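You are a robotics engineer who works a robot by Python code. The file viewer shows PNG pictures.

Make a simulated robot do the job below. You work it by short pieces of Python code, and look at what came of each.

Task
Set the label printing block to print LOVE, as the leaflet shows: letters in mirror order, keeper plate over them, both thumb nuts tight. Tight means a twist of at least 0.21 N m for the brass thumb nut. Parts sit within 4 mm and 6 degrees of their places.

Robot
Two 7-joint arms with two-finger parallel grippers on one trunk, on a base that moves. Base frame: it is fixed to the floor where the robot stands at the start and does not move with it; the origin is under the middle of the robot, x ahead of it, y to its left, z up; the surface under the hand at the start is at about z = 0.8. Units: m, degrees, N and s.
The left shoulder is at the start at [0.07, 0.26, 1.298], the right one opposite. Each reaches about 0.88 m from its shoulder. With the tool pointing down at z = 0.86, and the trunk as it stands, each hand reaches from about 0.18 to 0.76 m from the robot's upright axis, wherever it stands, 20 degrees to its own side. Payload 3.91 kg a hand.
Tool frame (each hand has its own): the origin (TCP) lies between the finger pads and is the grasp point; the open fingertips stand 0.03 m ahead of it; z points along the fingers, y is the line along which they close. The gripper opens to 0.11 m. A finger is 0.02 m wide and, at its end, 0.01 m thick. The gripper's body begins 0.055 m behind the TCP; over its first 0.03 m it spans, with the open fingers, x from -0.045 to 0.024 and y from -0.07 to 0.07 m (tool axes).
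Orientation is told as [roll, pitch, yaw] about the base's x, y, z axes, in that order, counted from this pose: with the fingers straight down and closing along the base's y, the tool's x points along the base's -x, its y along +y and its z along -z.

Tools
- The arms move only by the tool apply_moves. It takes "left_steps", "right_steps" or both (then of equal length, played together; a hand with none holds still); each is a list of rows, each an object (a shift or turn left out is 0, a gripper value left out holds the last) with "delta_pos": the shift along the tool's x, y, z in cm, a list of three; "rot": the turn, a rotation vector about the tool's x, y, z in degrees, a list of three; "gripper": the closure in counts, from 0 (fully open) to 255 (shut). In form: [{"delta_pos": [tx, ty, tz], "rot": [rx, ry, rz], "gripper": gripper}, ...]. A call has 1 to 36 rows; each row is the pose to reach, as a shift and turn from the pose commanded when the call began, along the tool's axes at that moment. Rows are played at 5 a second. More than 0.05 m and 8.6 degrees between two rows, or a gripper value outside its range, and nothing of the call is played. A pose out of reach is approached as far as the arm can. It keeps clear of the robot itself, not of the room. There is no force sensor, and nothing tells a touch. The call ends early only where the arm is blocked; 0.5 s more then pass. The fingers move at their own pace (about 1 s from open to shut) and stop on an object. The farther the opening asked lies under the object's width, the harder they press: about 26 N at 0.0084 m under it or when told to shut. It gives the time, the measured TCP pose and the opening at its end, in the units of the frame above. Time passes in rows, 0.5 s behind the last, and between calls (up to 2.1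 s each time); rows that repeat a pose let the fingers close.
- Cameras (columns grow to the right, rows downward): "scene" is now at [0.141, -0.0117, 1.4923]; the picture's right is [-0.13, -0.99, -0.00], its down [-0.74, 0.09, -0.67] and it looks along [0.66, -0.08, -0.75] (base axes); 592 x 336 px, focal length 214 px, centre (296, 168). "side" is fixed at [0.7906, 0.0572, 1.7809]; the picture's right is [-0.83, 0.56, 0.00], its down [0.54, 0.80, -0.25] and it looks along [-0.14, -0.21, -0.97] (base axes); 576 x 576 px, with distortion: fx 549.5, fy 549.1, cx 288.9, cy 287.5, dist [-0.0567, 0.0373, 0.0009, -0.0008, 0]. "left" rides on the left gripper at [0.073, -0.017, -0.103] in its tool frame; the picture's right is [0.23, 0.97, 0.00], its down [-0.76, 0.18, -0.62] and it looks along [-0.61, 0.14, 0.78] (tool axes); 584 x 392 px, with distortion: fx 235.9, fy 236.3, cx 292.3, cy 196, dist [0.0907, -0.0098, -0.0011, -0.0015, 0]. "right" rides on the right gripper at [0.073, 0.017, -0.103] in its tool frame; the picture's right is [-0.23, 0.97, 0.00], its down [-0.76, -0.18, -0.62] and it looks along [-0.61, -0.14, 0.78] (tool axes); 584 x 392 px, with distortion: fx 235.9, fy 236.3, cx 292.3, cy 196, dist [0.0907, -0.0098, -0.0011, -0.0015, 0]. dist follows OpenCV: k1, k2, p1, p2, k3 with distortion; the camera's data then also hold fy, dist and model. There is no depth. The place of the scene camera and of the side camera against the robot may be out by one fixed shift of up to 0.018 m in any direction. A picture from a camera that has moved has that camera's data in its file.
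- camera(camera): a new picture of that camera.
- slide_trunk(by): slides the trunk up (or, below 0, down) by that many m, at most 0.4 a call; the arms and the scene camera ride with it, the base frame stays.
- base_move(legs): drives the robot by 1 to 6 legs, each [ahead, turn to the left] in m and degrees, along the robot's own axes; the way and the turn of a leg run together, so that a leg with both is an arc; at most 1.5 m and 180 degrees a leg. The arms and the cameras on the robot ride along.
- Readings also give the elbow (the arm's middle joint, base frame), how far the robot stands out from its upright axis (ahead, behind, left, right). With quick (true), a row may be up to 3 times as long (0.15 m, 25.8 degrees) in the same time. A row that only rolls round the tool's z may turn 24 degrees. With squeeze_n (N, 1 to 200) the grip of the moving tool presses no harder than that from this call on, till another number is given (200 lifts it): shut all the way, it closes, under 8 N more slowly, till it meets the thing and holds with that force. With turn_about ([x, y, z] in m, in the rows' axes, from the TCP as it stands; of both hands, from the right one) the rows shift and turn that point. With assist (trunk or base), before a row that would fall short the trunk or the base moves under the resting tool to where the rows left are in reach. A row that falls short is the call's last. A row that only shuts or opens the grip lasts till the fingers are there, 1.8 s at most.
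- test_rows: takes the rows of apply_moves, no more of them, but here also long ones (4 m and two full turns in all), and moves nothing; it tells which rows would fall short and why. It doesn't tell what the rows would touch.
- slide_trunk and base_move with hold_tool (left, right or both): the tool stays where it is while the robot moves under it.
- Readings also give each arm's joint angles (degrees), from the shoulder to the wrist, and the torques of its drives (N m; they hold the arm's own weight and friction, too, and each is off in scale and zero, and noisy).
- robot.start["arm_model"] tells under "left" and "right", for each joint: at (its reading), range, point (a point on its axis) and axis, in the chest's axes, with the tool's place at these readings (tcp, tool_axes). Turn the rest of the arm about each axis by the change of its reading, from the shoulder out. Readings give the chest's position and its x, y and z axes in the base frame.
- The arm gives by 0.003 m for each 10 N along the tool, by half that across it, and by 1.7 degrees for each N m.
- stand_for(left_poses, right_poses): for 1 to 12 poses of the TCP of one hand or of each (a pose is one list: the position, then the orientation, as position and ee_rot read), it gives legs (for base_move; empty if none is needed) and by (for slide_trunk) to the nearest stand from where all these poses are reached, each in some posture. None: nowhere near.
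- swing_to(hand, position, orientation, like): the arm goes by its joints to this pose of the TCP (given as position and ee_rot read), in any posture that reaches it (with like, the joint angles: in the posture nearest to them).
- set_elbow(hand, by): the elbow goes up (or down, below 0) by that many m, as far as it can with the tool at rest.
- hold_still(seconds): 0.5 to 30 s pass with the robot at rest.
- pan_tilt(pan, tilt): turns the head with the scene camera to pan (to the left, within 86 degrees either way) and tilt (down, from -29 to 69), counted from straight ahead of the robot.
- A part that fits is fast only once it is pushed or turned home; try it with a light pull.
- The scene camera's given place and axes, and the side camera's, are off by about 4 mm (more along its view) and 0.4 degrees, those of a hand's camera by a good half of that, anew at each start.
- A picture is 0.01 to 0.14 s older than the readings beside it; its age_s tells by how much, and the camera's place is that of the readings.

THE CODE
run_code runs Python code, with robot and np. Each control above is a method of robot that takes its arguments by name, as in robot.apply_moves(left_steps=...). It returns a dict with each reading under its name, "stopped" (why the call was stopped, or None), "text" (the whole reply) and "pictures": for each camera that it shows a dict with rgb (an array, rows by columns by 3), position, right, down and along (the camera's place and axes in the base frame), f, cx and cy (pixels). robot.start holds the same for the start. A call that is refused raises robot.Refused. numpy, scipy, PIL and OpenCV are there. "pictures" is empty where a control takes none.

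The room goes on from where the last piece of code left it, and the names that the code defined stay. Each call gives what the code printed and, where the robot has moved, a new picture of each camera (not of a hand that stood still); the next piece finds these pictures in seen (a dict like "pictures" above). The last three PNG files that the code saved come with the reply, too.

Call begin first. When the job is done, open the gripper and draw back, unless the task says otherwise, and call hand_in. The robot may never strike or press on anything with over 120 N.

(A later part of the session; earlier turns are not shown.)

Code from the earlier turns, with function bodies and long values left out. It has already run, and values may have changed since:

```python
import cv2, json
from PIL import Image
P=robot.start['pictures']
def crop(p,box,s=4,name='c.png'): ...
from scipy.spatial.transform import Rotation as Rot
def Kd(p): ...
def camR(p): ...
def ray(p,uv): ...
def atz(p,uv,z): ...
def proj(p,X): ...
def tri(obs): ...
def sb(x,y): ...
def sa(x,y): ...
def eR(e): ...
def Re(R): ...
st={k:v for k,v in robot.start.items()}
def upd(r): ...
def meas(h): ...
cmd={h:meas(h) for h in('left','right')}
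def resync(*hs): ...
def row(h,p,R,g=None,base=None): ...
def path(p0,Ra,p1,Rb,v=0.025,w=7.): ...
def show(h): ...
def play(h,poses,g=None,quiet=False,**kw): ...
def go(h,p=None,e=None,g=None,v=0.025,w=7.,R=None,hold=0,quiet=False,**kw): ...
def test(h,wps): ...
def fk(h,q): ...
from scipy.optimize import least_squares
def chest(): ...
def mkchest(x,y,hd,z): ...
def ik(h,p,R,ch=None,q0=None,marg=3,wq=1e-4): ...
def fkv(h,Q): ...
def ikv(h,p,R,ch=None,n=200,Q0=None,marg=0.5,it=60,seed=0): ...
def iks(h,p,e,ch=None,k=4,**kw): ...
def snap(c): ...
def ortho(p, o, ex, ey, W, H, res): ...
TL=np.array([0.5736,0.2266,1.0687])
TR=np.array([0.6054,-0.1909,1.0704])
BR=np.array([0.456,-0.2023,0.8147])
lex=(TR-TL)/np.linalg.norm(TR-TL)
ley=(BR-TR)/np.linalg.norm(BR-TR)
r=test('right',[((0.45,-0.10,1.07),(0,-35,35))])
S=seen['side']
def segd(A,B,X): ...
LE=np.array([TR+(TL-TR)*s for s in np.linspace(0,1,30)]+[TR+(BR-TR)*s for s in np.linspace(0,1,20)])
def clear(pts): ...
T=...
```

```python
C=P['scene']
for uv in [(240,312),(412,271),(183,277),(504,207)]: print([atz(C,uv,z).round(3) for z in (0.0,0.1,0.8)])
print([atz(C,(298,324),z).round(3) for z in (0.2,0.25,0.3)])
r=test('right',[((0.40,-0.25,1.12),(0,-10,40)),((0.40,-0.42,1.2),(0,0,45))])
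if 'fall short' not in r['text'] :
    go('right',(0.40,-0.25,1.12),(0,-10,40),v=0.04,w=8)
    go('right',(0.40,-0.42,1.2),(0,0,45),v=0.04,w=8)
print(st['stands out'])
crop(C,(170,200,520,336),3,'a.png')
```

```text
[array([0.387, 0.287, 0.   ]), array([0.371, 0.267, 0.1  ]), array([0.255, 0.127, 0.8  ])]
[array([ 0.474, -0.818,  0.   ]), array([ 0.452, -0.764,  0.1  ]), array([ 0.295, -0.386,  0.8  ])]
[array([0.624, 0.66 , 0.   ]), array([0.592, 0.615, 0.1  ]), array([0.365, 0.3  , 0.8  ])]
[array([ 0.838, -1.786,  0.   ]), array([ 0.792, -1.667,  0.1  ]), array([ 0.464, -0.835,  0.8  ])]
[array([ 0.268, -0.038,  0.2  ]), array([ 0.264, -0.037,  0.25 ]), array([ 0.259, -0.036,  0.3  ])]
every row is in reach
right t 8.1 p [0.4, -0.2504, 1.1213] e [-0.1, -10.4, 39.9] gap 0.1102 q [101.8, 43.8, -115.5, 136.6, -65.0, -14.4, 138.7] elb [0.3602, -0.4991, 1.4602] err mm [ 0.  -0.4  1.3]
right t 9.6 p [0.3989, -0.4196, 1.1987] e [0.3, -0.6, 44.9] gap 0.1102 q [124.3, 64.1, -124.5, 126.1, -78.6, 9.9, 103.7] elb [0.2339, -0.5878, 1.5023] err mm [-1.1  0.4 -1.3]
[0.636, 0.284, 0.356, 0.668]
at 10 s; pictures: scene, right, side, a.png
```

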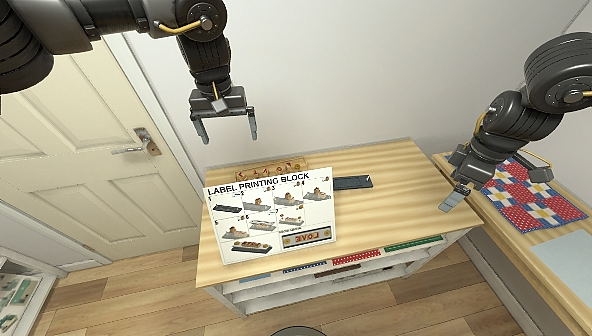

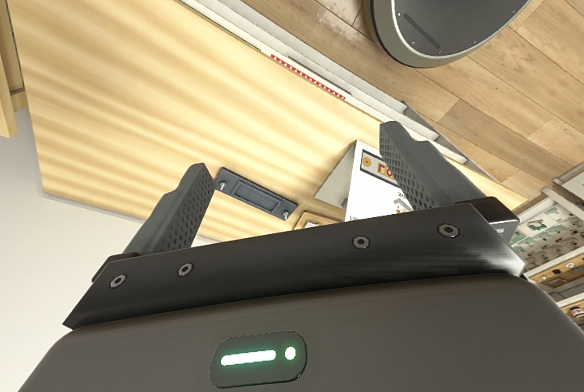

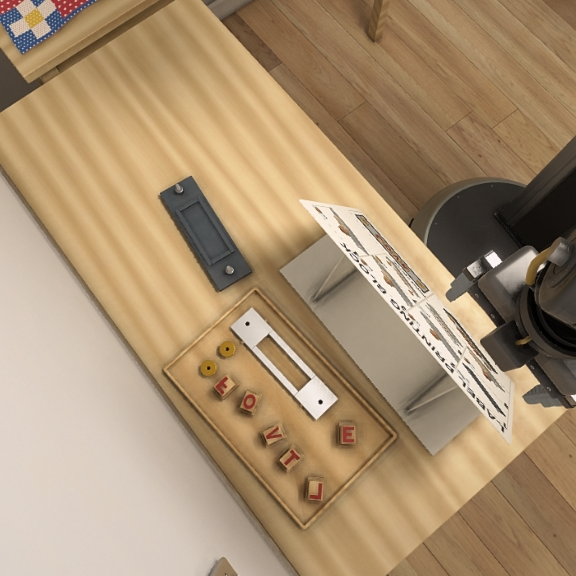

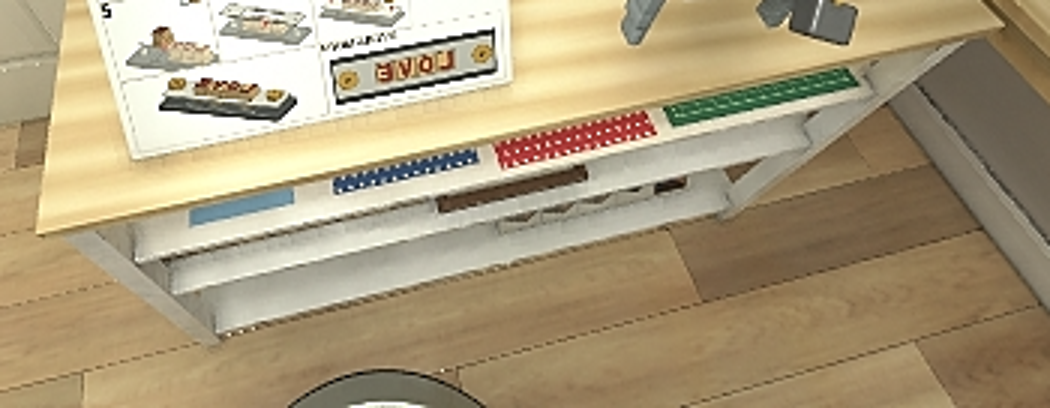

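```python
r=upd(robot.base_move(legs=[[0,15],[0.075,0],[0,33]])); resync(); print(r['text'])
```

```text
time_s: 13.8
left_position: [0.386, 0.5246, 1.2695]
left_ee_rot: [0.0, 0.0, 48.3]
left_finger_gap: 0.1101
left_joint angles: [110.9, 7.9, -105.0, 74.8, -84.2, 23.1, 155.3]
left_joint torques: [23.15, 1.64, 6.95, -2.14, -0.16, 0.06, -0.04]
left_elbow: [0.1462, 0.5266, 1.538]
right_position: [0.6515, 0.0408, 1.1987]
right_ee_rot: [0.0, -0.2, 93.2]
right_finger_gap: 0.1102
right_joint angles: [124.1, 63.8, -124.4, 126.0, -78.7, 9.7, 103.9]
right_joint torques: [11.38, -6.42, 8.02, -1.75, -0.08, 0.0, 0.05]
right_elbow: [0.6714, -0.1944, 1.504]
trunk travel left (down, up): [-0.922, 0.018]
robot x, y, heading: [0.0788, 0.0178, 48.3]
stands out: [0.635, 0.284, 0.358, 0.665]
chest position: [0.0727, 0.0197, 1.4119]
chest axes: [[0.6649, 0.747, 0.0006], [-0.747, 0.6649, -0.0005], [-0.0008, -0.0001, 1.0]]
head pan, tilt: [-7.2, 48.2]
at 14 s; pictures: scene, right, left, side
```

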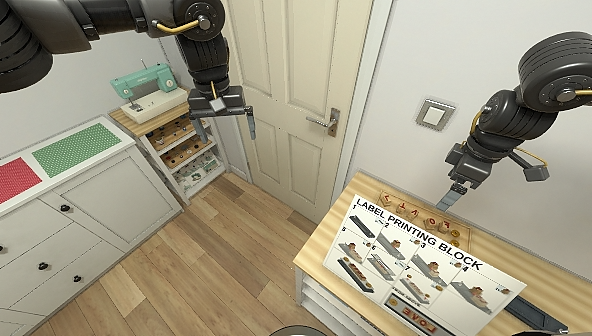

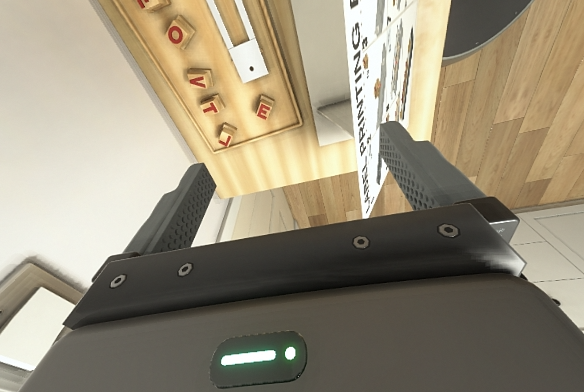

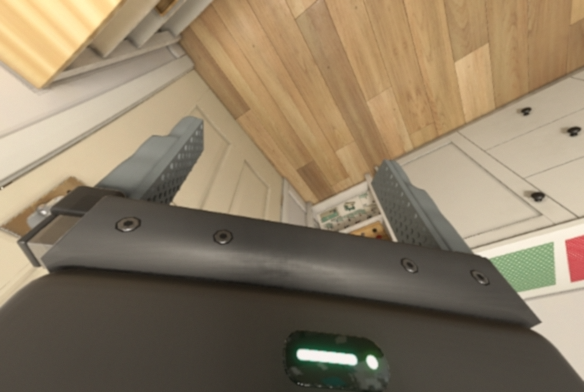

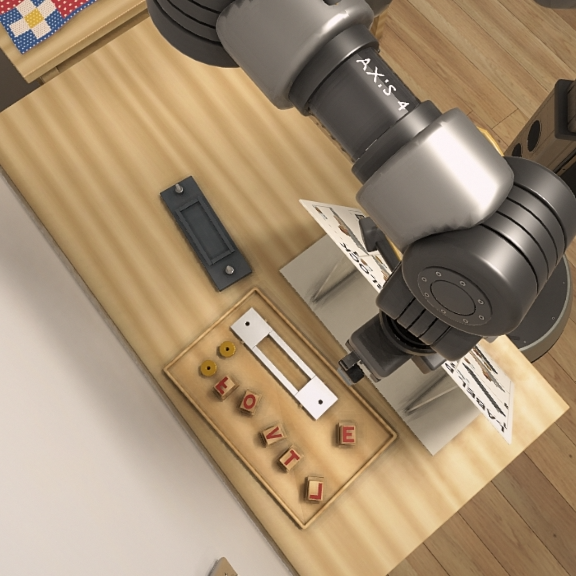

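```python
def clr(h='right'):
    c,Rc=chest(); pts=fk(h,st[h+'_joint angles'])[2]@Rc.T+c; return round(clear(pts),3)
r=test('right',[((0.72,-0.30,1.2),(0,0,90))])
go('right',(0.72,-0.30,1.2),(0,0,90),v=0.04)
r=upd(robot.slide_trunk(by=-0.07)); resync(); show('right'); print(st['chest position'],clr())
r=upd(robot.pan_tilt(pan=-68,tilt=48))
test('right',[((0.72,-0.33,0.95),(0,0,90)),((0.72,-0.42,0.86),(0,0,90)),((0.72,-0.23,0.86),(0,0,90)),((0.72,-0.23,0.95),(0,0,90)),((0.81,0.165,0.95),(0,0,146)),((0.81,0.165,0.85),(0,0,146))])
```

```text
right hand would fall short: row 1 (row 1: joint 3, 5 at its end (1 is at the shoulder); short by 0.253 m and 2.0 degrees; another posture of the arm reaches the last pose; with assist the robot looks for a place from which the rows are in reach)
right t 14.9 p [0.6728, -0.0517, 1.2001] e [0.2, -0.3, 92.2] gap 0.1102 q [146.1, 77.5, -144.2, 126.9, -84.4, 9.1, 90.6] elb [0.6355, -0.2857, 1.4815] err mm [-47.2 248.3   0.1]
right t 16.4 p [0.6721, -0.0515, 1.1294] e [0.1, -0.3, 92.2] gap 0.1102 q [148.1, 77.0, -146.6, 127.0, -83.6, 9.4, 90.7] elb [0.6383, -0.2881, 1.4184] err mm [0. 0. 0.]
[0.0742, 0.0211, 1.3429] 0.155
right hand would fall short: row 1, 2, 3, 4, 5 (row 1: joint 3, 5 at its end (1 is at the shoulder); short by 0.334 m and 2.0 degrees; another posture of the arm reaches the last pose; with assist the robot looks for a place from which the rows are in reach)
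at 18 s; pictures: scene, right, left, side
```

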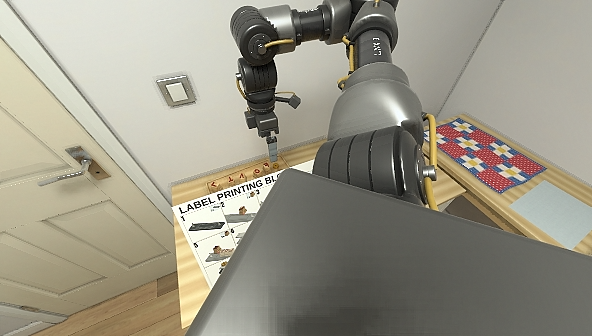

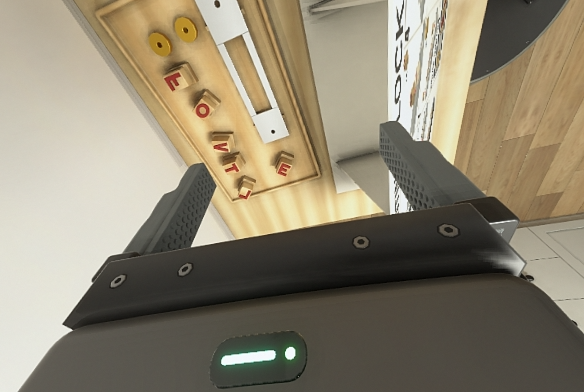

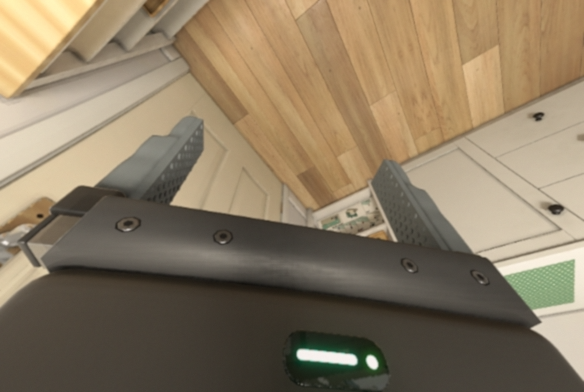

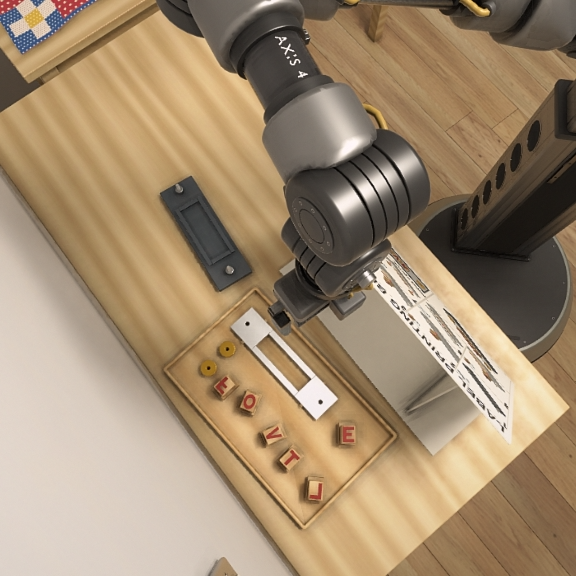

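```python
def reach(h,wps):
    r=robot.test_rows(**{h+'_steps':[row(h,p,R) for p,R in wps]})
    if 'every row is in reach' not in r['text']:
        print(r['text']); return False
    return True
def play(h,poses,g=None,quiet=False,tol=0.008,**kw):
    r=None
    for i in range(0,len(poses),36):
        ch=poses[i:i+36]
        if not reach(h,ch): raise RuntimeError('not in reach')
        r=upd(robot.apply_moves(**{h+'_steps':[row(h,p,R,g) for p,R in ch]},**kw))
        cmd[h]=ch[-1]
        if r.get('stopped') or np.linalg.norm(meas(h)[0]-cmd[h][0])>tol:
            print(r['text'][:900]); show(h); resync(h); raise RuntimeError('stopped or short')
    if not quiet: show(h)
    return r
def show(h):
    p,R=meas(h)
    print(h,'t',st['time_s'],'p',st[h+'_position'],'e',st[h+'_ee_rot'],'gap',st[h+'_finger_gap'],'q',np.round(st[h+'_joint angles']).astype(int),'clr',clr(h),'err mm',np.round((p-cmd[h][0])*1000,1),'deg',np.round(np.degrees(Rot.from_matrix(R@cmd[h][1].T).as_rotvec()),2))
test('right',[((0.78,-0.05,1.12),(0,0,90)),((0.78,-0.05,1.0),(0,0,90)),((0.76,-0.33,0.97),(0,0,90)),((0.72,-0.42,0.86),(0,0,90)),((0.72,-0.23,0.86),(0,0,90)),((0.76,-0.23,0.95),(0,0,90)),((0.81,0.165,0.95),(0,0,146)),((0.81,0.165,0.85),(0,0,146))])
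for p in [(0.72,-0.42,0.86),(0.72,-0.42,0.95),(0.72,-0.33,0.95),(0.72,-0.33,1.0)]: iks('right',p,(0,0,90),n=80)
```

```text
every row is in reach
(0.72, -0.42, 0.86) (0, 0, 90) n 59 best 0.0
    [  74.   94. -146.   71.  -18.   19.   38.] [ 0.58 -0.37  1.32] [ 0.7  -0.4   1.12]
    [-37.  56.  48.  54. -78. -24. -13.] [ 0.49 -0.39  1.18] [ 0.71 -0.45  1.12]
    [ 38.  49. 115.  51.  83. -35. 123.] [ 0.63 -0.21  1.16] [ 0.76 -0.4   1.11]
    [122.  85. 146.  72.   2.  20.  53.] [ 0.62 -0.33  1.33] [ 0.7  -0.4   1.12]
(0.72, -0.42, 0.95) (0, 0, 90) n 39 best 0.0
    [ 103.  114. -122.   74.  -70.   -0.   10.] [ 0.5  -0.43  1.3 ] [ 0.72 -0.42  1.22]
    [-28. 107. -71.  84.  10.  21.  58.] [ 0.62 -0.31  1.41] [ 0.7  -0.4   1.21]
    [ 64.  56. 114.  70.  83. -12. 101.] [ 0.67 -0.19  1.25] [ 0.74 -0.42  1.22]
    [100.  65. 121.  79.  51.  11.  82.] [ 0.67 -0.23  1.35] [ 0.7  -0.42  1.22]
(0.72, -0.33, 0.95) (0, 0, 90) n 40 best 0.0
    [ 110.  112. -125.   89.  -73.   -7.   27.] [ 0.51 -0.42  1.29] [ 0.72 -0.34  1.22]
    [-36. 113. -55.  96.   4.  13.  62.] [ 0.64 -0.27  1.43] [ 0.7  -0.32  1.22]
    [ 82.  45. 115.  89.  71.  -6.  93.] [ 0.69 -0.11  1.29] [ 0.73 -0.33  1.22]
    [121.  59. 126.  95.  26.  11.  73.] [ 0.67 -0.21  1.42] [ 0.71 -0.33  1.22]
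(0.72, -0.33, 1.0) (0, 0, 90) n 37 best 0.0
    [ 106.  113. -112.   92.  -83.   -7.   28.] [ 0.51 -0.42  1.3 ] [ 0.72 -0.34  1.27]
    [-61. 128. -65.  99.  40.  11.  77.] [ 0.68 -0.17  1.43] [ 0.71 -0.33  1.27]
    [ 90.  45. 106.  94.  74.  -1.  90.] [ 0.69 -0.11  1.33] [ 0.72 -0.33  1.27]
    [149.  60. 117. 100.   8.  15.  64.] [ 0.64 -0.25  1.48] [ 0.7  -0.32  1.26]
at 18 s; pictures: scene, side
```

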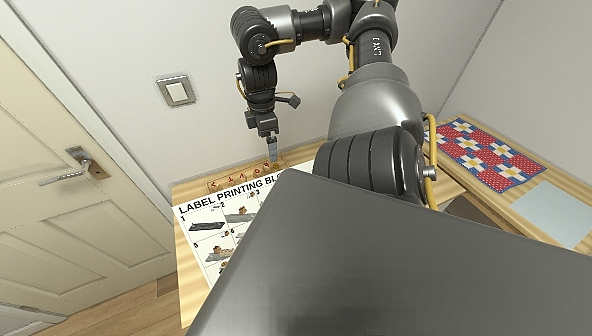

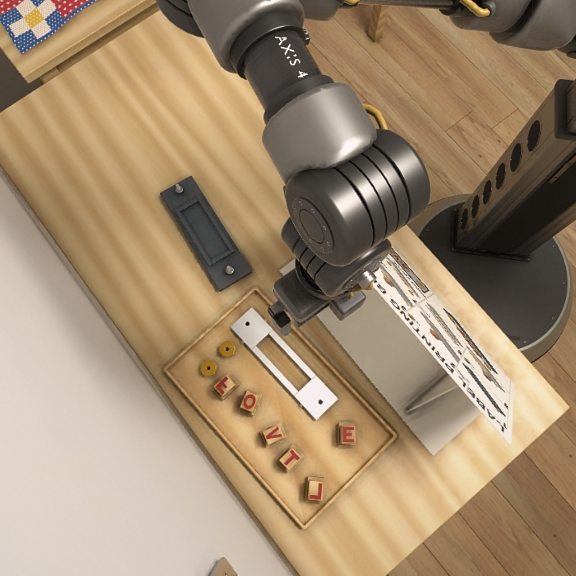

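```python
shots={}
def shot(name,h='right',save=None,s=2):
    r=upd(robot.camera(camera=h));p=dict(r['pictures'][h]);p['tp'],p['tR']=meas(h);p['q']=list(st[h+'_joint angles']);p['cmd']=cmd[h];shots[name]=p
    if save: crop(p,(0,0,584,280),s,save)
    return p
def top(p,cx,cy,z,hw,hh,res=0.0002,name=None,grid=0.01):
    # view from above, base +x up, +y left
    W=int(2*hw/res);H=int(2*hh/res)
    im=ortho(p,(cx+hh,cy+hw,z),(0,-1,0),(-1,0,0),W,H,res).copy()
    if grid:
        for y in np.arange(np.ceil((cy-hw)/grid),np.floor((cy+hw)/grid)+1)*grid:
            u=int(round((cy+hw-y)/res));cv2.line(im,(u,0),(u,8),(0,0,255),1);cv2.putText(im,'%d'%round(y*1000),(u-12,20),0,0.35,(0,0,255),1)
        for x in np.arange(np.ceil((cx-hh)/grid),np.floor((cx+hh)/grid)+1)*grid:
            v=int(round((cx+hh-x)/res));cv2.line(im,(0,v),(8,v),(0,0,255),1);cv2.putText(im,'%d'%round(x*1000),(10,v+4),0,0.35,(0,0,255),1)
    if name: Image.fromarray(im).save(name)
    return im
go('right',(0.78,-0.05,1.12),(0,0,90))
go('right',(0.78,-0.05,1.0),(0,0,90)); shot('t0')
go('right',(0.79,0.10,0.95),(0,0,90),hold=2); p=shot('t1',save='a.png')
print(p['position'],p['tR'].T@(p['position']-p['tp']),p['tR'].T@camR(p))
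```

```text
right t 20.2 p [0.7805, -0.0489, 1.1213] e [0.0, 0.0, 90.1] gap 0.1102 q [ 136   70 -144   99  -78   12   71] clr 0.208 err mm [0.5 1.1 1.3] deg [-0.  -0.   0.1]
right t 21.7 p [0.7826, -0.0496, 1.0013] e [0.1, 0.1, 90.1] gap 0.1102 q [ 104   73 -126   94  -66    2   69] clr 0.145 err mm [2.6 0.4 1.3] deg [-0.1  0.1  0.1]
right t 23.8 p [0.7914, 0.0982, 0.9506] e [0.0, 0.0, 90.1] gap 0.1102 q [  90   50 -120   76  -61    7   76] clr 0.155 err mm [ 1.4 -1.8  0.6] deg [-0.   0.   0.1]
[0.7757 0.0264 1.0535] [ 0.0718  0.0158 -0.1029] [[-0.2279 -0.7619 -0.6063]
 [ 0.9737 -0.1797 -0.1402]
 [-0.0021 -0.6223  0.7828]]
at 24 s; pictures: scene, right, side, a.png
```

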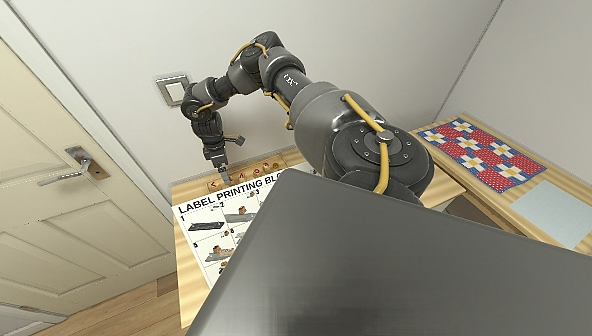

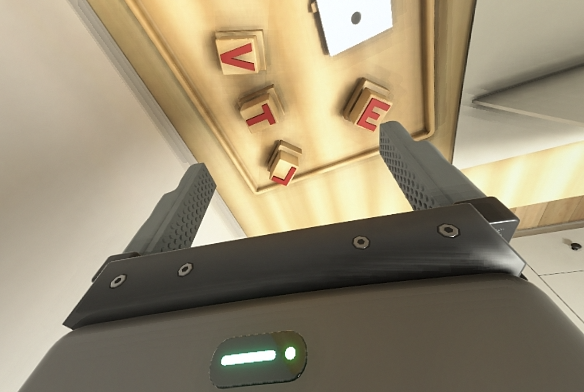

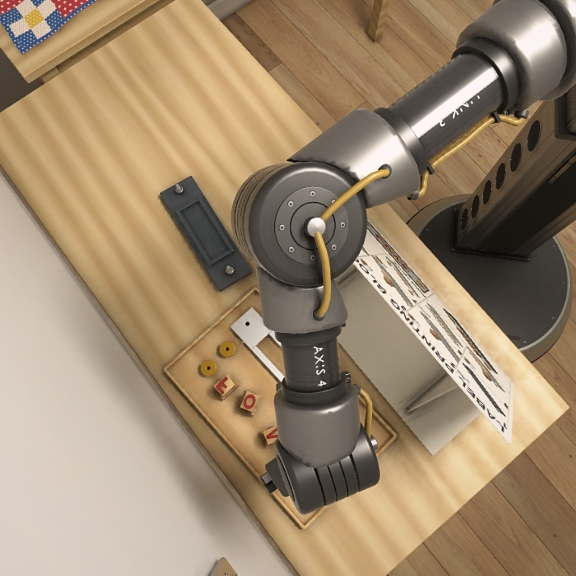

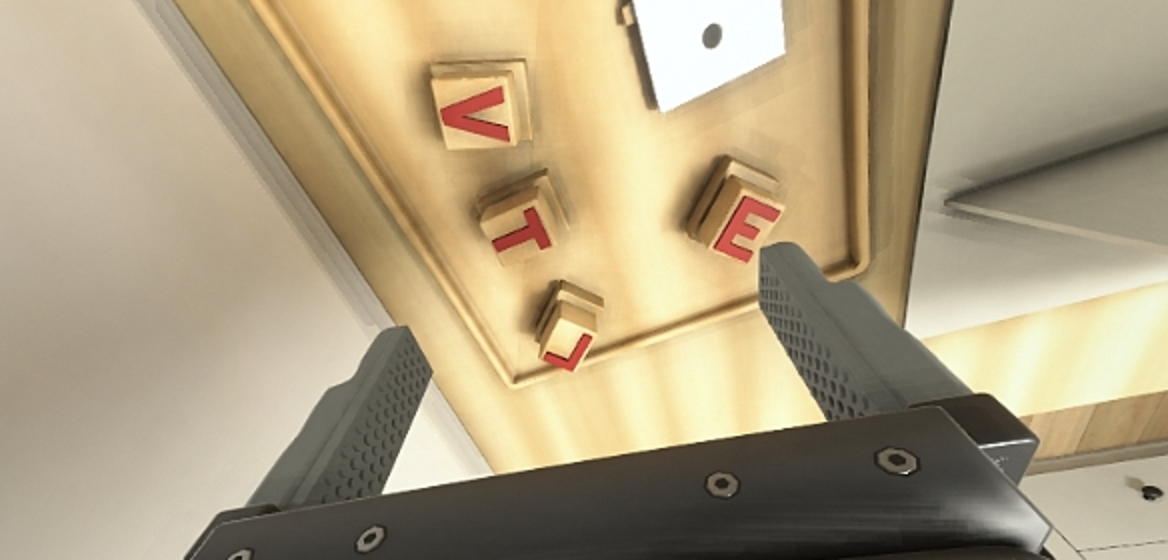

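```python
for n,(p,y) in enumerate([((0.79,0.12,0.93),146),((0.78,0.05,0.93),200),((0.78,0.03,0.93),260),((0.79,-0.04,0.93),260),((0.79,-0.04,0.93),170),((0.79,-0.02,0.93),90),((0.79,0.03,0.93),30)]):
    go('right',p,(0,0,y),hold=3,w=8.4); q=shot('c%d'%n)
    print(q['tR'].T@(q['position']-q['tp']),np.degrees(Rot.from_matrix((q['tR'].T@camR(q))@(shots['t1']['tR'].T@camR(shots['t1'])).T).as_rotvec()),q['age_s'])
def mosaic(names,fn,cols=2,box=(0,0,584,260),s=1):
    ims=[np.array(Image.fromarray(shots[n]['rgb']).crop(box).resize((int((box[2]-box[0])*s),int((box[3]-box[1])*s)),Image.BICUBIC)) for n in names]
    while len(ims)%cols: ims.append(np.zeros_like(ims[0]))
    Image.fromarray(np.vstack([np.hstack(ims[i:i+cols]) for i in range(0,len(ims),cols)])).save(fn)
mosaic(['c%d'%i for i in range(7)]+['t0'],'a.png')
```

```text
right t 26.5 p [0.79, 0.1201, 0.9293] e [0.3, 0.2, 146.1] gap 0.1102 q [  90   45 -125   73  -56    9   23] clr 0.152 err mm [ 0.   0.1 -0.7] deg [-0.36  0.    0.1 ]
[ 0.0742  0.0163 -0.1028] [ 0.355  -0.1243 -0.0896] 0.027
right t 28.6 p [0.7817, 0.0484, 0.9306] e [0.1, 0.2, -159.8] gap 0.1102 q [  89   56 -124   83  -56    3  -34] clr 0.138 err mm [ 1.7 -1.6  0.6] deg [-0.03 -0.22  0.2 ]
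[ 0.0734  0.0157 -0.1029] [-0.0144  0.0656 -0.0552] 0.053
right t 30.9 p [0.7803, 0.0283, 0.9306] e [0.0, 0.0, -99.7] gap 0.1102 q [  88   59 -123   84  -55    2  -96] clr 0.136 err mm [ 0.3 -1.7  0.6] deg [ 0.  -0.   0.3]
[ 0.0745  0.0183 -0.1031] [0.2085 0.0645 0.0014] 0.044
right t 32.2 p [0.79, -0.0413, 0.9314] e [0.0, 0.0, -99.8] gap 0.1102 q [  89   68 -124   86  -55    2 -103] clr 0.14 err mm [ 0.  -1.3  1.4] deg [-0.   0.   0.2]
[ 0.0743  0.0179 -0.1029] [ 0.0304  0.1251 -0.0291] 0.039
right t 35.1 p [0.7915, -0.0409, 0.9312] e [-0.1, -0.2, 170.1] gap 0.1102 q [  80   69 -110   84  -60    0  -16] clr 0.142 err mm [ 1.5 -0.9  1.2] deg [0.13 0.18 0.1 ]
[ 0.0738  0.0162 -0.1024] [0.0852 0.0865 0.1387] 0.027
right t 37.9 p [0.7914, -0.0209, 0.9302] e [-0.1, 0.2, 90.4] gap 0.1102 q [  78   67 -105   83  -64   -2   65] clr 0.142 err mm [ 1.4 -0.9  0.2] deg [-0.2 -0.1  0.4]
[ 0.0706  0.0166 -0.1029] [ 0.046  -0.0826  0.1717] 0.05
right t 40.2 p [0.7898, 0.029, 0.9287] e [-0.4, 0.2, 30.2] gap 0.1102 q [ 75  61 -97  79 -69  -4 126] clr 0.146 err mm [-0.2 -1.  -1.3] deg [-0.45 -0.03  0.2 ]
[ 0.0705  0.0179 -0.1038] [0.1236 0.0043 0.0446] 0.041
at 40 s; pictures: scene, right, side, a.png
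```

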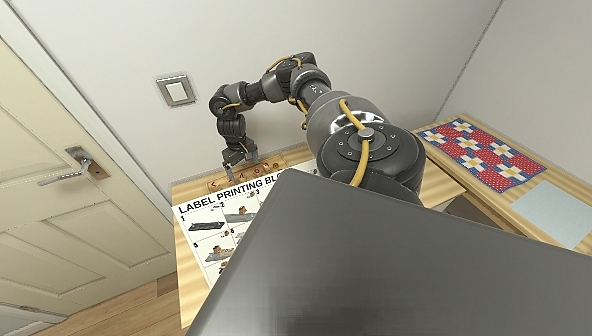

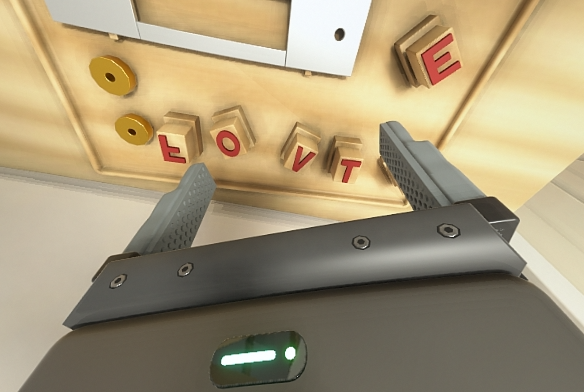

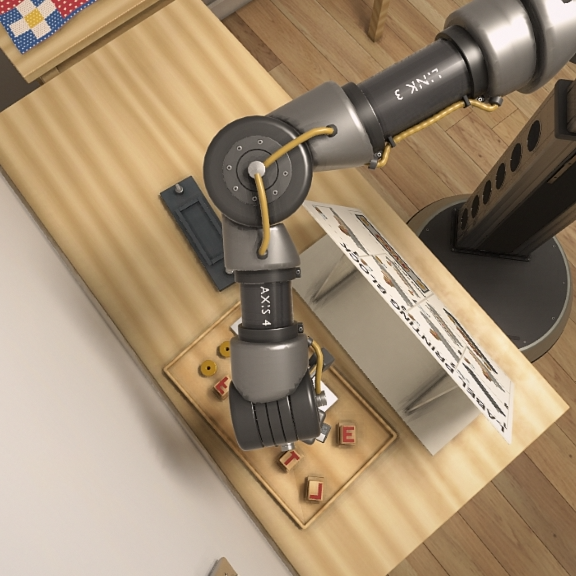

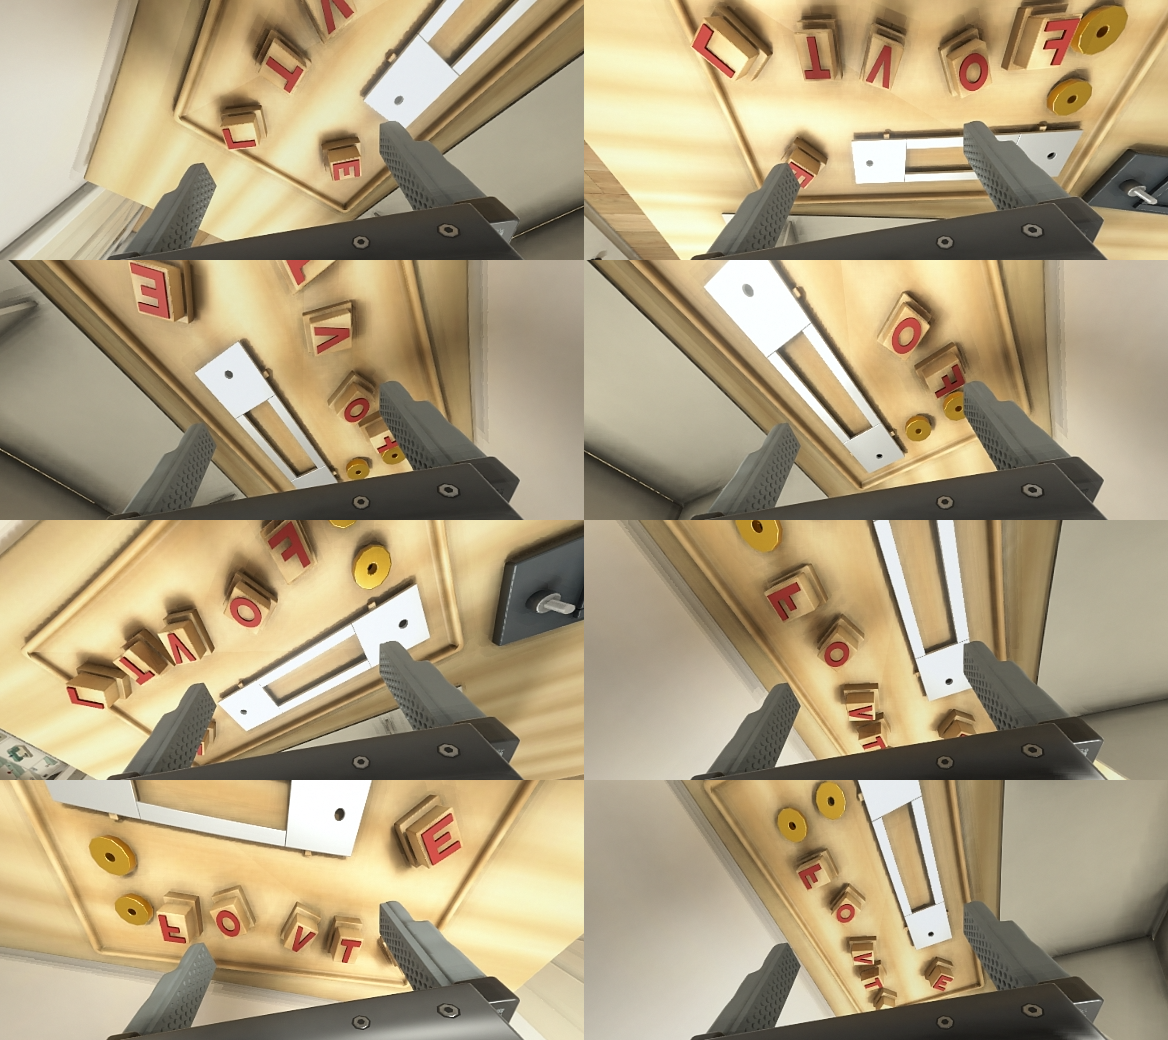

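```python
from scipy import ndimage as ndi
names=['t0','t1']+['c%d'%i for i in range(7)]
tc=np.array([0.073,0.017,-0.103])
for n in names:
    p=shots[n]; print(n,(p['position']-p['tp']-p['tR']@tc)*1000,(p['position']-p['cmd'][0]-p['cmd'][1]@tc)*1000,np.degrees(Rot.from_matrix((p['cmd'][1].T@camR(p))@(shots['t1']['cmd'][1].T@camR(shots['t1'])).T).as_rotvec()))
def rays(p,UV):
    K,d=Kd(p); n=cv2.undistortPointsIter(np.array(UV,float).reshape(-1,1,2),K,d,None,None,(3,30,1e-9))[:,0]
    return np.c_[n,np.ones(len(n))]@camR(p).T
def atzs(p,UV,z):
    v=rays(p,UV);o=np.array(p['position']);return o+v*((z-o[2])/v[:,2])[:,None]
def redmask(im):
    f=im.astype(float)+1; return (f[...,1]/f[...,0])
guess=dict(F=(0.845,-0.061),O=(0.821,-0.014),V=(0.818,0.052),T=(0.818,0.10),L=(0.81,0.163),E=(0.716,0.121))
def redcent(p,xy,z,hw=0.02,res=0.0002):
    im=top(p,xy[0],xy[1],z,hw,hw,res,grid=0);g=redmask(im)
    m=(g<0.56)&(im[...,0]>90);lab,n=ndi.label(m)
    if n==0: return None
    a=ndi.sum(m,lab,range(1,n+1));k=np.argmax(a)+1;mm=lab==k
    if mm[0].any() or mm[-1].any() or mm[:,0].any() or mm[:,-1].any() or (im.sum(2)==0)[ndi.binary_dilation(mm,iterations=4)].any(): return None
    v,u=ndi.center_of_mass(mm)
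    return np.array([xy[0]+hw-v*res,xy[1]+hw-u*res,z]),a.max()*res*res*1e6
obs=[]
for k,xy in guess.items():
    rs=[(n,redcent(shots[n],xy,0.845)) for n in names]; rs=[(n,r) for n,r in rs if r is not None]
    med=np.median([r[1] for n,r in rs])
    print(k,[(n,np.round(r[0][:2]*1000,1).tolist(),int(r[1])) for n,r in rs])
    obs+=[(k,n,proj(shots[n],r[0])[0]) for n,r in rs if abs(r[1]/med-1)<0.15]
```

```text
t0 [ 1.3931  1.1493 -0.6568] [4.3 1.7 0.8] [-0.0072  0.0724  0.0303]
t1 [ 1.1726  1.2296 -0.1   ] [ 2.7 -0.6  0.5] [0. 0. 0.]
c0 [ 1.3889 -0.1232 -0.2418] [ 1.4865  0.7147 -0.6   ] [ 0.055   0.0754 -0.0894]
c1 [-0.08    1.3032 -0.0837] [1.1881 0.0073 0.8   ] [-0.1138  0.2658 -0.155 ]
c2 [1.5433 1.208  0.1   ] [ 1.482  -0.3389  0.7   ] [ 0.2087  0.0637 -0.1986]
c3 [ 1.1228  1.1588 -0.1   ] [ 0.882  -0.0389  1.3   ] [ 0.0308  0.1251 -0.1291]
c4 [ 0.8871  0.6365 -0.6147] [ 2.7611 -0.382   0.3   ] [ 0.1847 -0.114   0.1391]
c5 [ 0.3722  2.3583 -0.1244] [2.1 1.7 0.3] [ 0.1468  0.1166 -0.1286]
c6 [1.6941 2.0258 0.767 ] [ 1.5199  1.5776 -0.4   ] [ 0.5242  0.2028 -0.0563]
F [('t0', [850.6, -65.6], 237), ('c1', [849.2, -61.0], 239), ('c2', [842.7, -63.0], 146), ('c3', [847.4, -63.0], 218), ('c4', [850.5, -63.7], 221), ('c5', [849.5, -64.0], 226), ('c6', [847.1, -63.7], 262)]
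O [('t0', [827.4, -19.0], 250), ('c1', [826.3, -14.0], 255), ('c2', [823.9, -14.0], 258), ('c3', [824.3, -16.6], 246), ('c4', [827.9, -17.2], 241), ('c5', [826.6, -17.5], 253), ('c6', [824.2, -17.4], 264)]
V [('t0', [823.5, 45.4], 199), ('t1', [822.7, 49.3], 200), ('c1', [822.3, 50.4], 188), ('c2', [820.2, 50.2], 204), ('c4', [823.6, 47.2], 201), ('c5', [822.8, 46.7], 206), ('c6', [820.2, 46.9], 206)]
T [('t0', [819.3, 91.6], 197), ('t1', [818.6, 94.9], 197), ('c0', [819.5, 97.0], 187), ('c1', [818.2, 96.1], 191), ('c4', [819.9, 92.9], 184), ('c5', [818.4, 92.4], 196), ('c6', [815.9, 91.9], 206)]
L [('t1', [815.6, 161.5], 200), ('c1', [814.8, 163.0], 193)]
E [('c2', [722.7, 116.2], 283)]
at 40 s; pictures: none, as the robot has not moved
```

```python
RC0=np.mean([shots[n]['tR'].T@camR(shots[n]) for n in names],0);U,_,Vt=np.linalg.svd(RC0);RC0=U@Vt
def withpose(p,pos,R):
    q=dict(p);q['position']=pos;q['right'],q['down'],q['along']=R[:,0],R[:,1],R[:,2];return q
def toolpose(p,src):
    if src=='cam':
        R=camR(p)@RC0.T; return p['position']-R@tc,R
    if src=='tcp': return p['tp'],p['tR']
    if src=='cmd': return p['cmd']
def calcam(p,x,src):
    t,R=toolpose(p,src); return withpose(p,t+R@(tc+x[:3]),R@Rot.from_rotvec(x[3:6]).as_matrix()@RC0)
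keys=sorted(set(o[0] for o in obs)-{'E'});ob=[o for o in obs if o[0] in keys]
for src in('cam','tcp','cmd'):
    def f(x):
        cs={n:calcam(shots[n],x,src) for n in names}
        r=[proj(cs[n],np.r_[x[7+2*keys.index(k):9+2*keys.index(k)],x[6]])[0]-uv for k,n,uv in ob]
        return np.r_[np.ravel(r),x[:3]/0.003*0.3,x[3:6]/0.005*0.3]
    s=least_squares(f,np.r_[np.zeros(6),0.845,np.ravel([guess[k] for k in keys])],x_scale=0.001)
    print(src,'rms',np.sqrt(np.mean(s.fun[:-6]**2)),s.x[:3]*1000,np.degrees(s.x[3:6]),s.x[6],s.x[7:])
    res=s.fun[:-6].reshape(-1,2)
    print({n:np.round(np.mean([r for r,o in zip(res,ob) if o[1]==n],0),1).tolist() for n in names})
```

```text
cam rms 0.5227001703498223 [1.292  1.3703 0.9694] [ 0.0129 -0.1862 -0.1572] 0.8390444492125235 [ 0.8504 -0.0647  0.8146  0.1646  0.8265 -0.017   0.8182  0.0961  0.8224  0.0492]
{'t0': [0.4, 0.0], 't1': [0.1, -0.1], 'c0': [0.6, 0.2], 'c1': [-0.3, 0.1], 'c2': [0.6, 0.1], 'c3': [0.6, -0.7], 'c4': [-0.0, 0.7], 'c5': [-0.6, -1.0], 'c6': [0.0, 0.8]}
tcp rms 0.6745116135599304 [ 0.5849  2.0433 -3.3559] [ 0.0152 -0.1103  0.0708] 0.8433452507845973 [ 0.8491 -0.0664  0.8144  0.1634  0.8253 -0.0187  0.8171  0.0949  0.8213  0.0478]
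{'t0': [0.1, -0.3], 't1': [-0.3, -0.3], 'c0': [-0.1, -1.0], 'c1': [-0.5, 0.8], 'c2': [0.3, -0.4], 'c3': [0.3, -1.3], 'c4': [0.5, -0.3], 'c5': [0.2, -0.3], 'c6': [-0.0, 1.7]}
cmd rms 0.4056010300659128 [2.4824 2.4311 0.    ] [ 0.2397 -0.4228 -0.1588] 0.8384918879652543 [ 0.8483 -0.0654  0.8129  0.166   0.8247 -0.0173  0.8165  0.0965  0.8206  0.0495]
{'t0': [-0.5, 0.6], 't1': [-0.3, -0.1], 'c0': [0.0, 1.2], 'c1': [0.2, -0.2], 'c2': [-0.2, 0.2], 'c3': [-0.5, 0.1], 'c4': [0.1, -0.1], 'c5': [0.1, -0.3], 'c6': [0.3, -0.3]}
at 40 s; pictures: none, as the robot has not moved
```

```python
go('right',(0.79,-0.2,0.94),(0,0,90),w=8.4)
for n,(p,y) in enumerate([((0.725,-0.24,0.91),90),((0.72,-0.30,0.90),90),((0.72,-0.36,0.90),90),((0.70,-0.33,0.91),180),((0.72,-0.36,0.90),250)]):
    go('right',p,(0,0,y),hold=4,w=8.4); q=shot('b%d'%n)
mosaic(['b%d'%i for i in range(5)],'a.png')
```

```text
right t 42.7 p [0.7917, -0.2001, 0.9403] e [0.0, -0.1, 90.2] gap 0.1102 q [  72   88 -101   84  -60    2   46] clr 0.132 err mm [ 1.7 -0.1  0.3] deg [0.1 0.  0.2]
right t 44.4 p [0.7256, -0.2411, 0.912] e [0.0, 0.0, 90.1] gap 0.1102 q [  64   95 -106   96  -48   -2   49] clr 0.076 err mm [ 0.6 -1.1  2. ] deg [-0.   0.   0.1]
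right t 45.9 p [0.7221, -0.3029, 0.9015] e [0.0, 0.0, 90.1] gap 0.1102 q [  60   98 -110   91  -40    3   42] clr 0.105 err mm [ 2.1 -2.9  1.5] deg [-0.   0.   0.1]
right t 47.4 p [0.7221, -0.3622, 0.9041] e [0.0, 0.0, 90.1] gap 0.1102 q [  60  101 -115   85  -36    9   36] clr 0.148 err mm [ 2.1 -2.2  4.1] deg [-0.   0.   0.1]
right t 50.5 p [0.7032, -0.3313, 0.9127] e [0.1, -0.1, -179.8] gap 0.1102 q [  47  102 -102   95  -35    4  -48] clr 0.115 err mm [ 3.2 -1.3  2.7] deg [-0.1  0.1  0.2]
right t 53.2 p [0.7211, -0.3602, 0.9014] e [0.0, -0.2, -110.0] gap 0.1102 q [  35  100  -97   86  -29   11 -119] clr 0.145 err mm [ 1.1 -0.2  1.4] deg [-0.19  0.07 -0.  ]
at 53 s; pictures: scene, right, side, a.png
```

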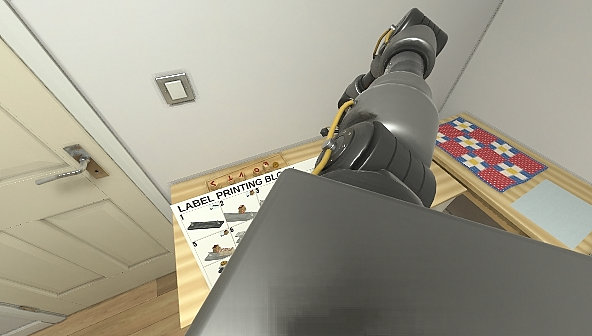

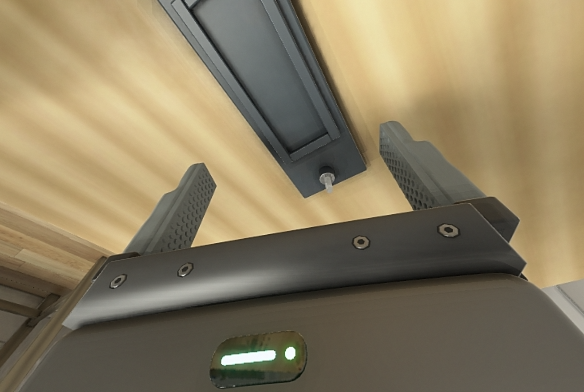

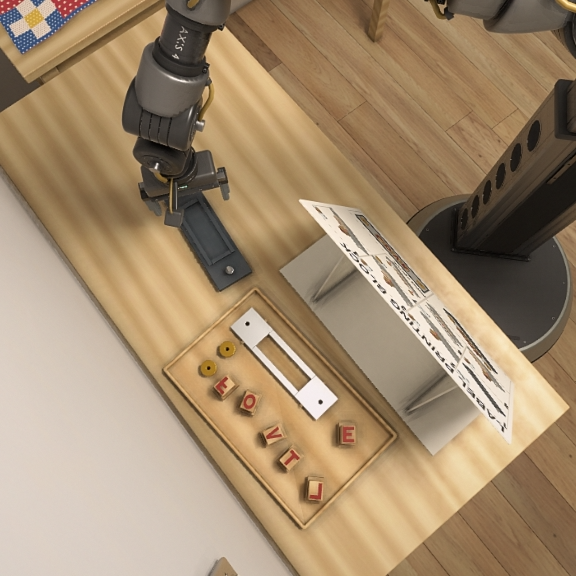

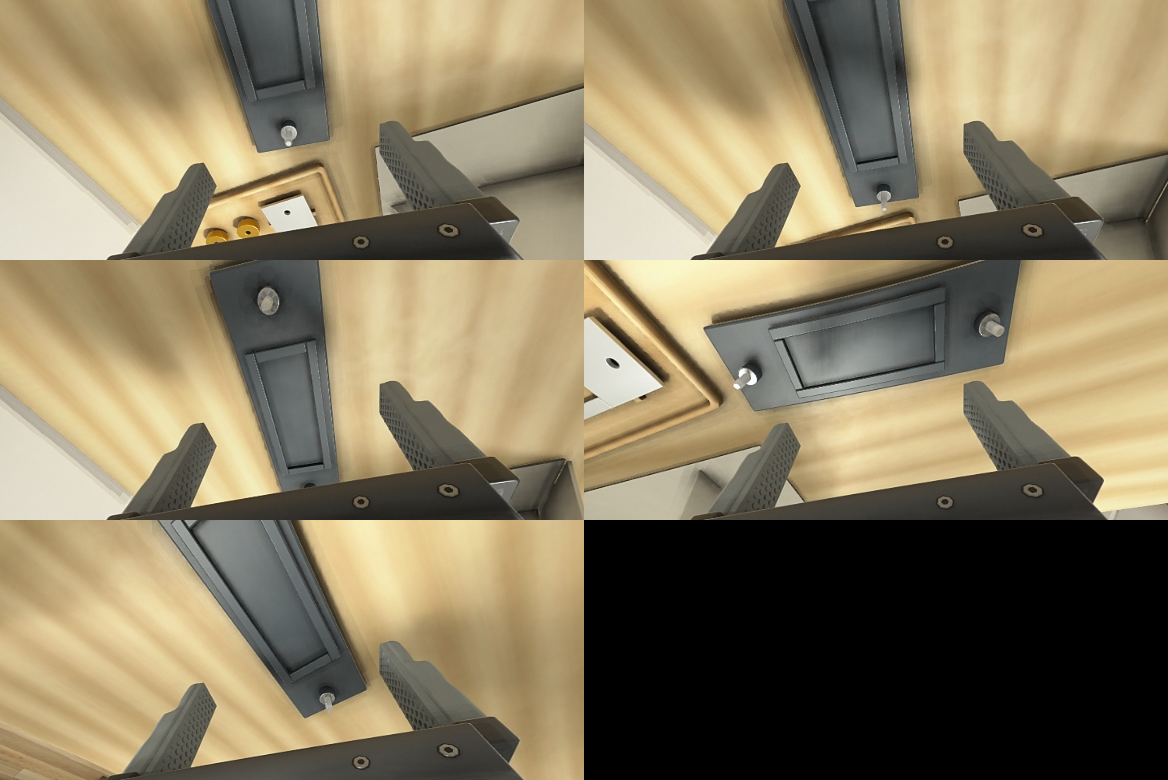

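```python
XC=np.r_[0.0025,0.0024,0,np.radians([0.2397,-0.4228,-0.1588])]
def cc(n,src='cmd'): return calcam(shots[n] if isinstance(n,str) else n,XC,src)
def gam(im,g=0.6): return (255*(im/255.)**g).astype(np.uint8)
ims=[gam(top(cc(n),0.725,-0.33,0.815,0.135,0.045,0.0002)) for n in('b2','b3')]
Image.fromarray(np.vstack(ims)).save('a.png')
ims=[gam(top(cc(n),0.725,-0.33,0.815,0.135,0.045,0.0002)) for n in('b0','b4')]
Image.fromarray(np.vstack(ims)).save('b.png')
crop(gam(shots['b3']['rgb']),(100,0,450,170),4,'c.png')
```

```text
at 53 s; pictures: a.png, b.png, c.png
```

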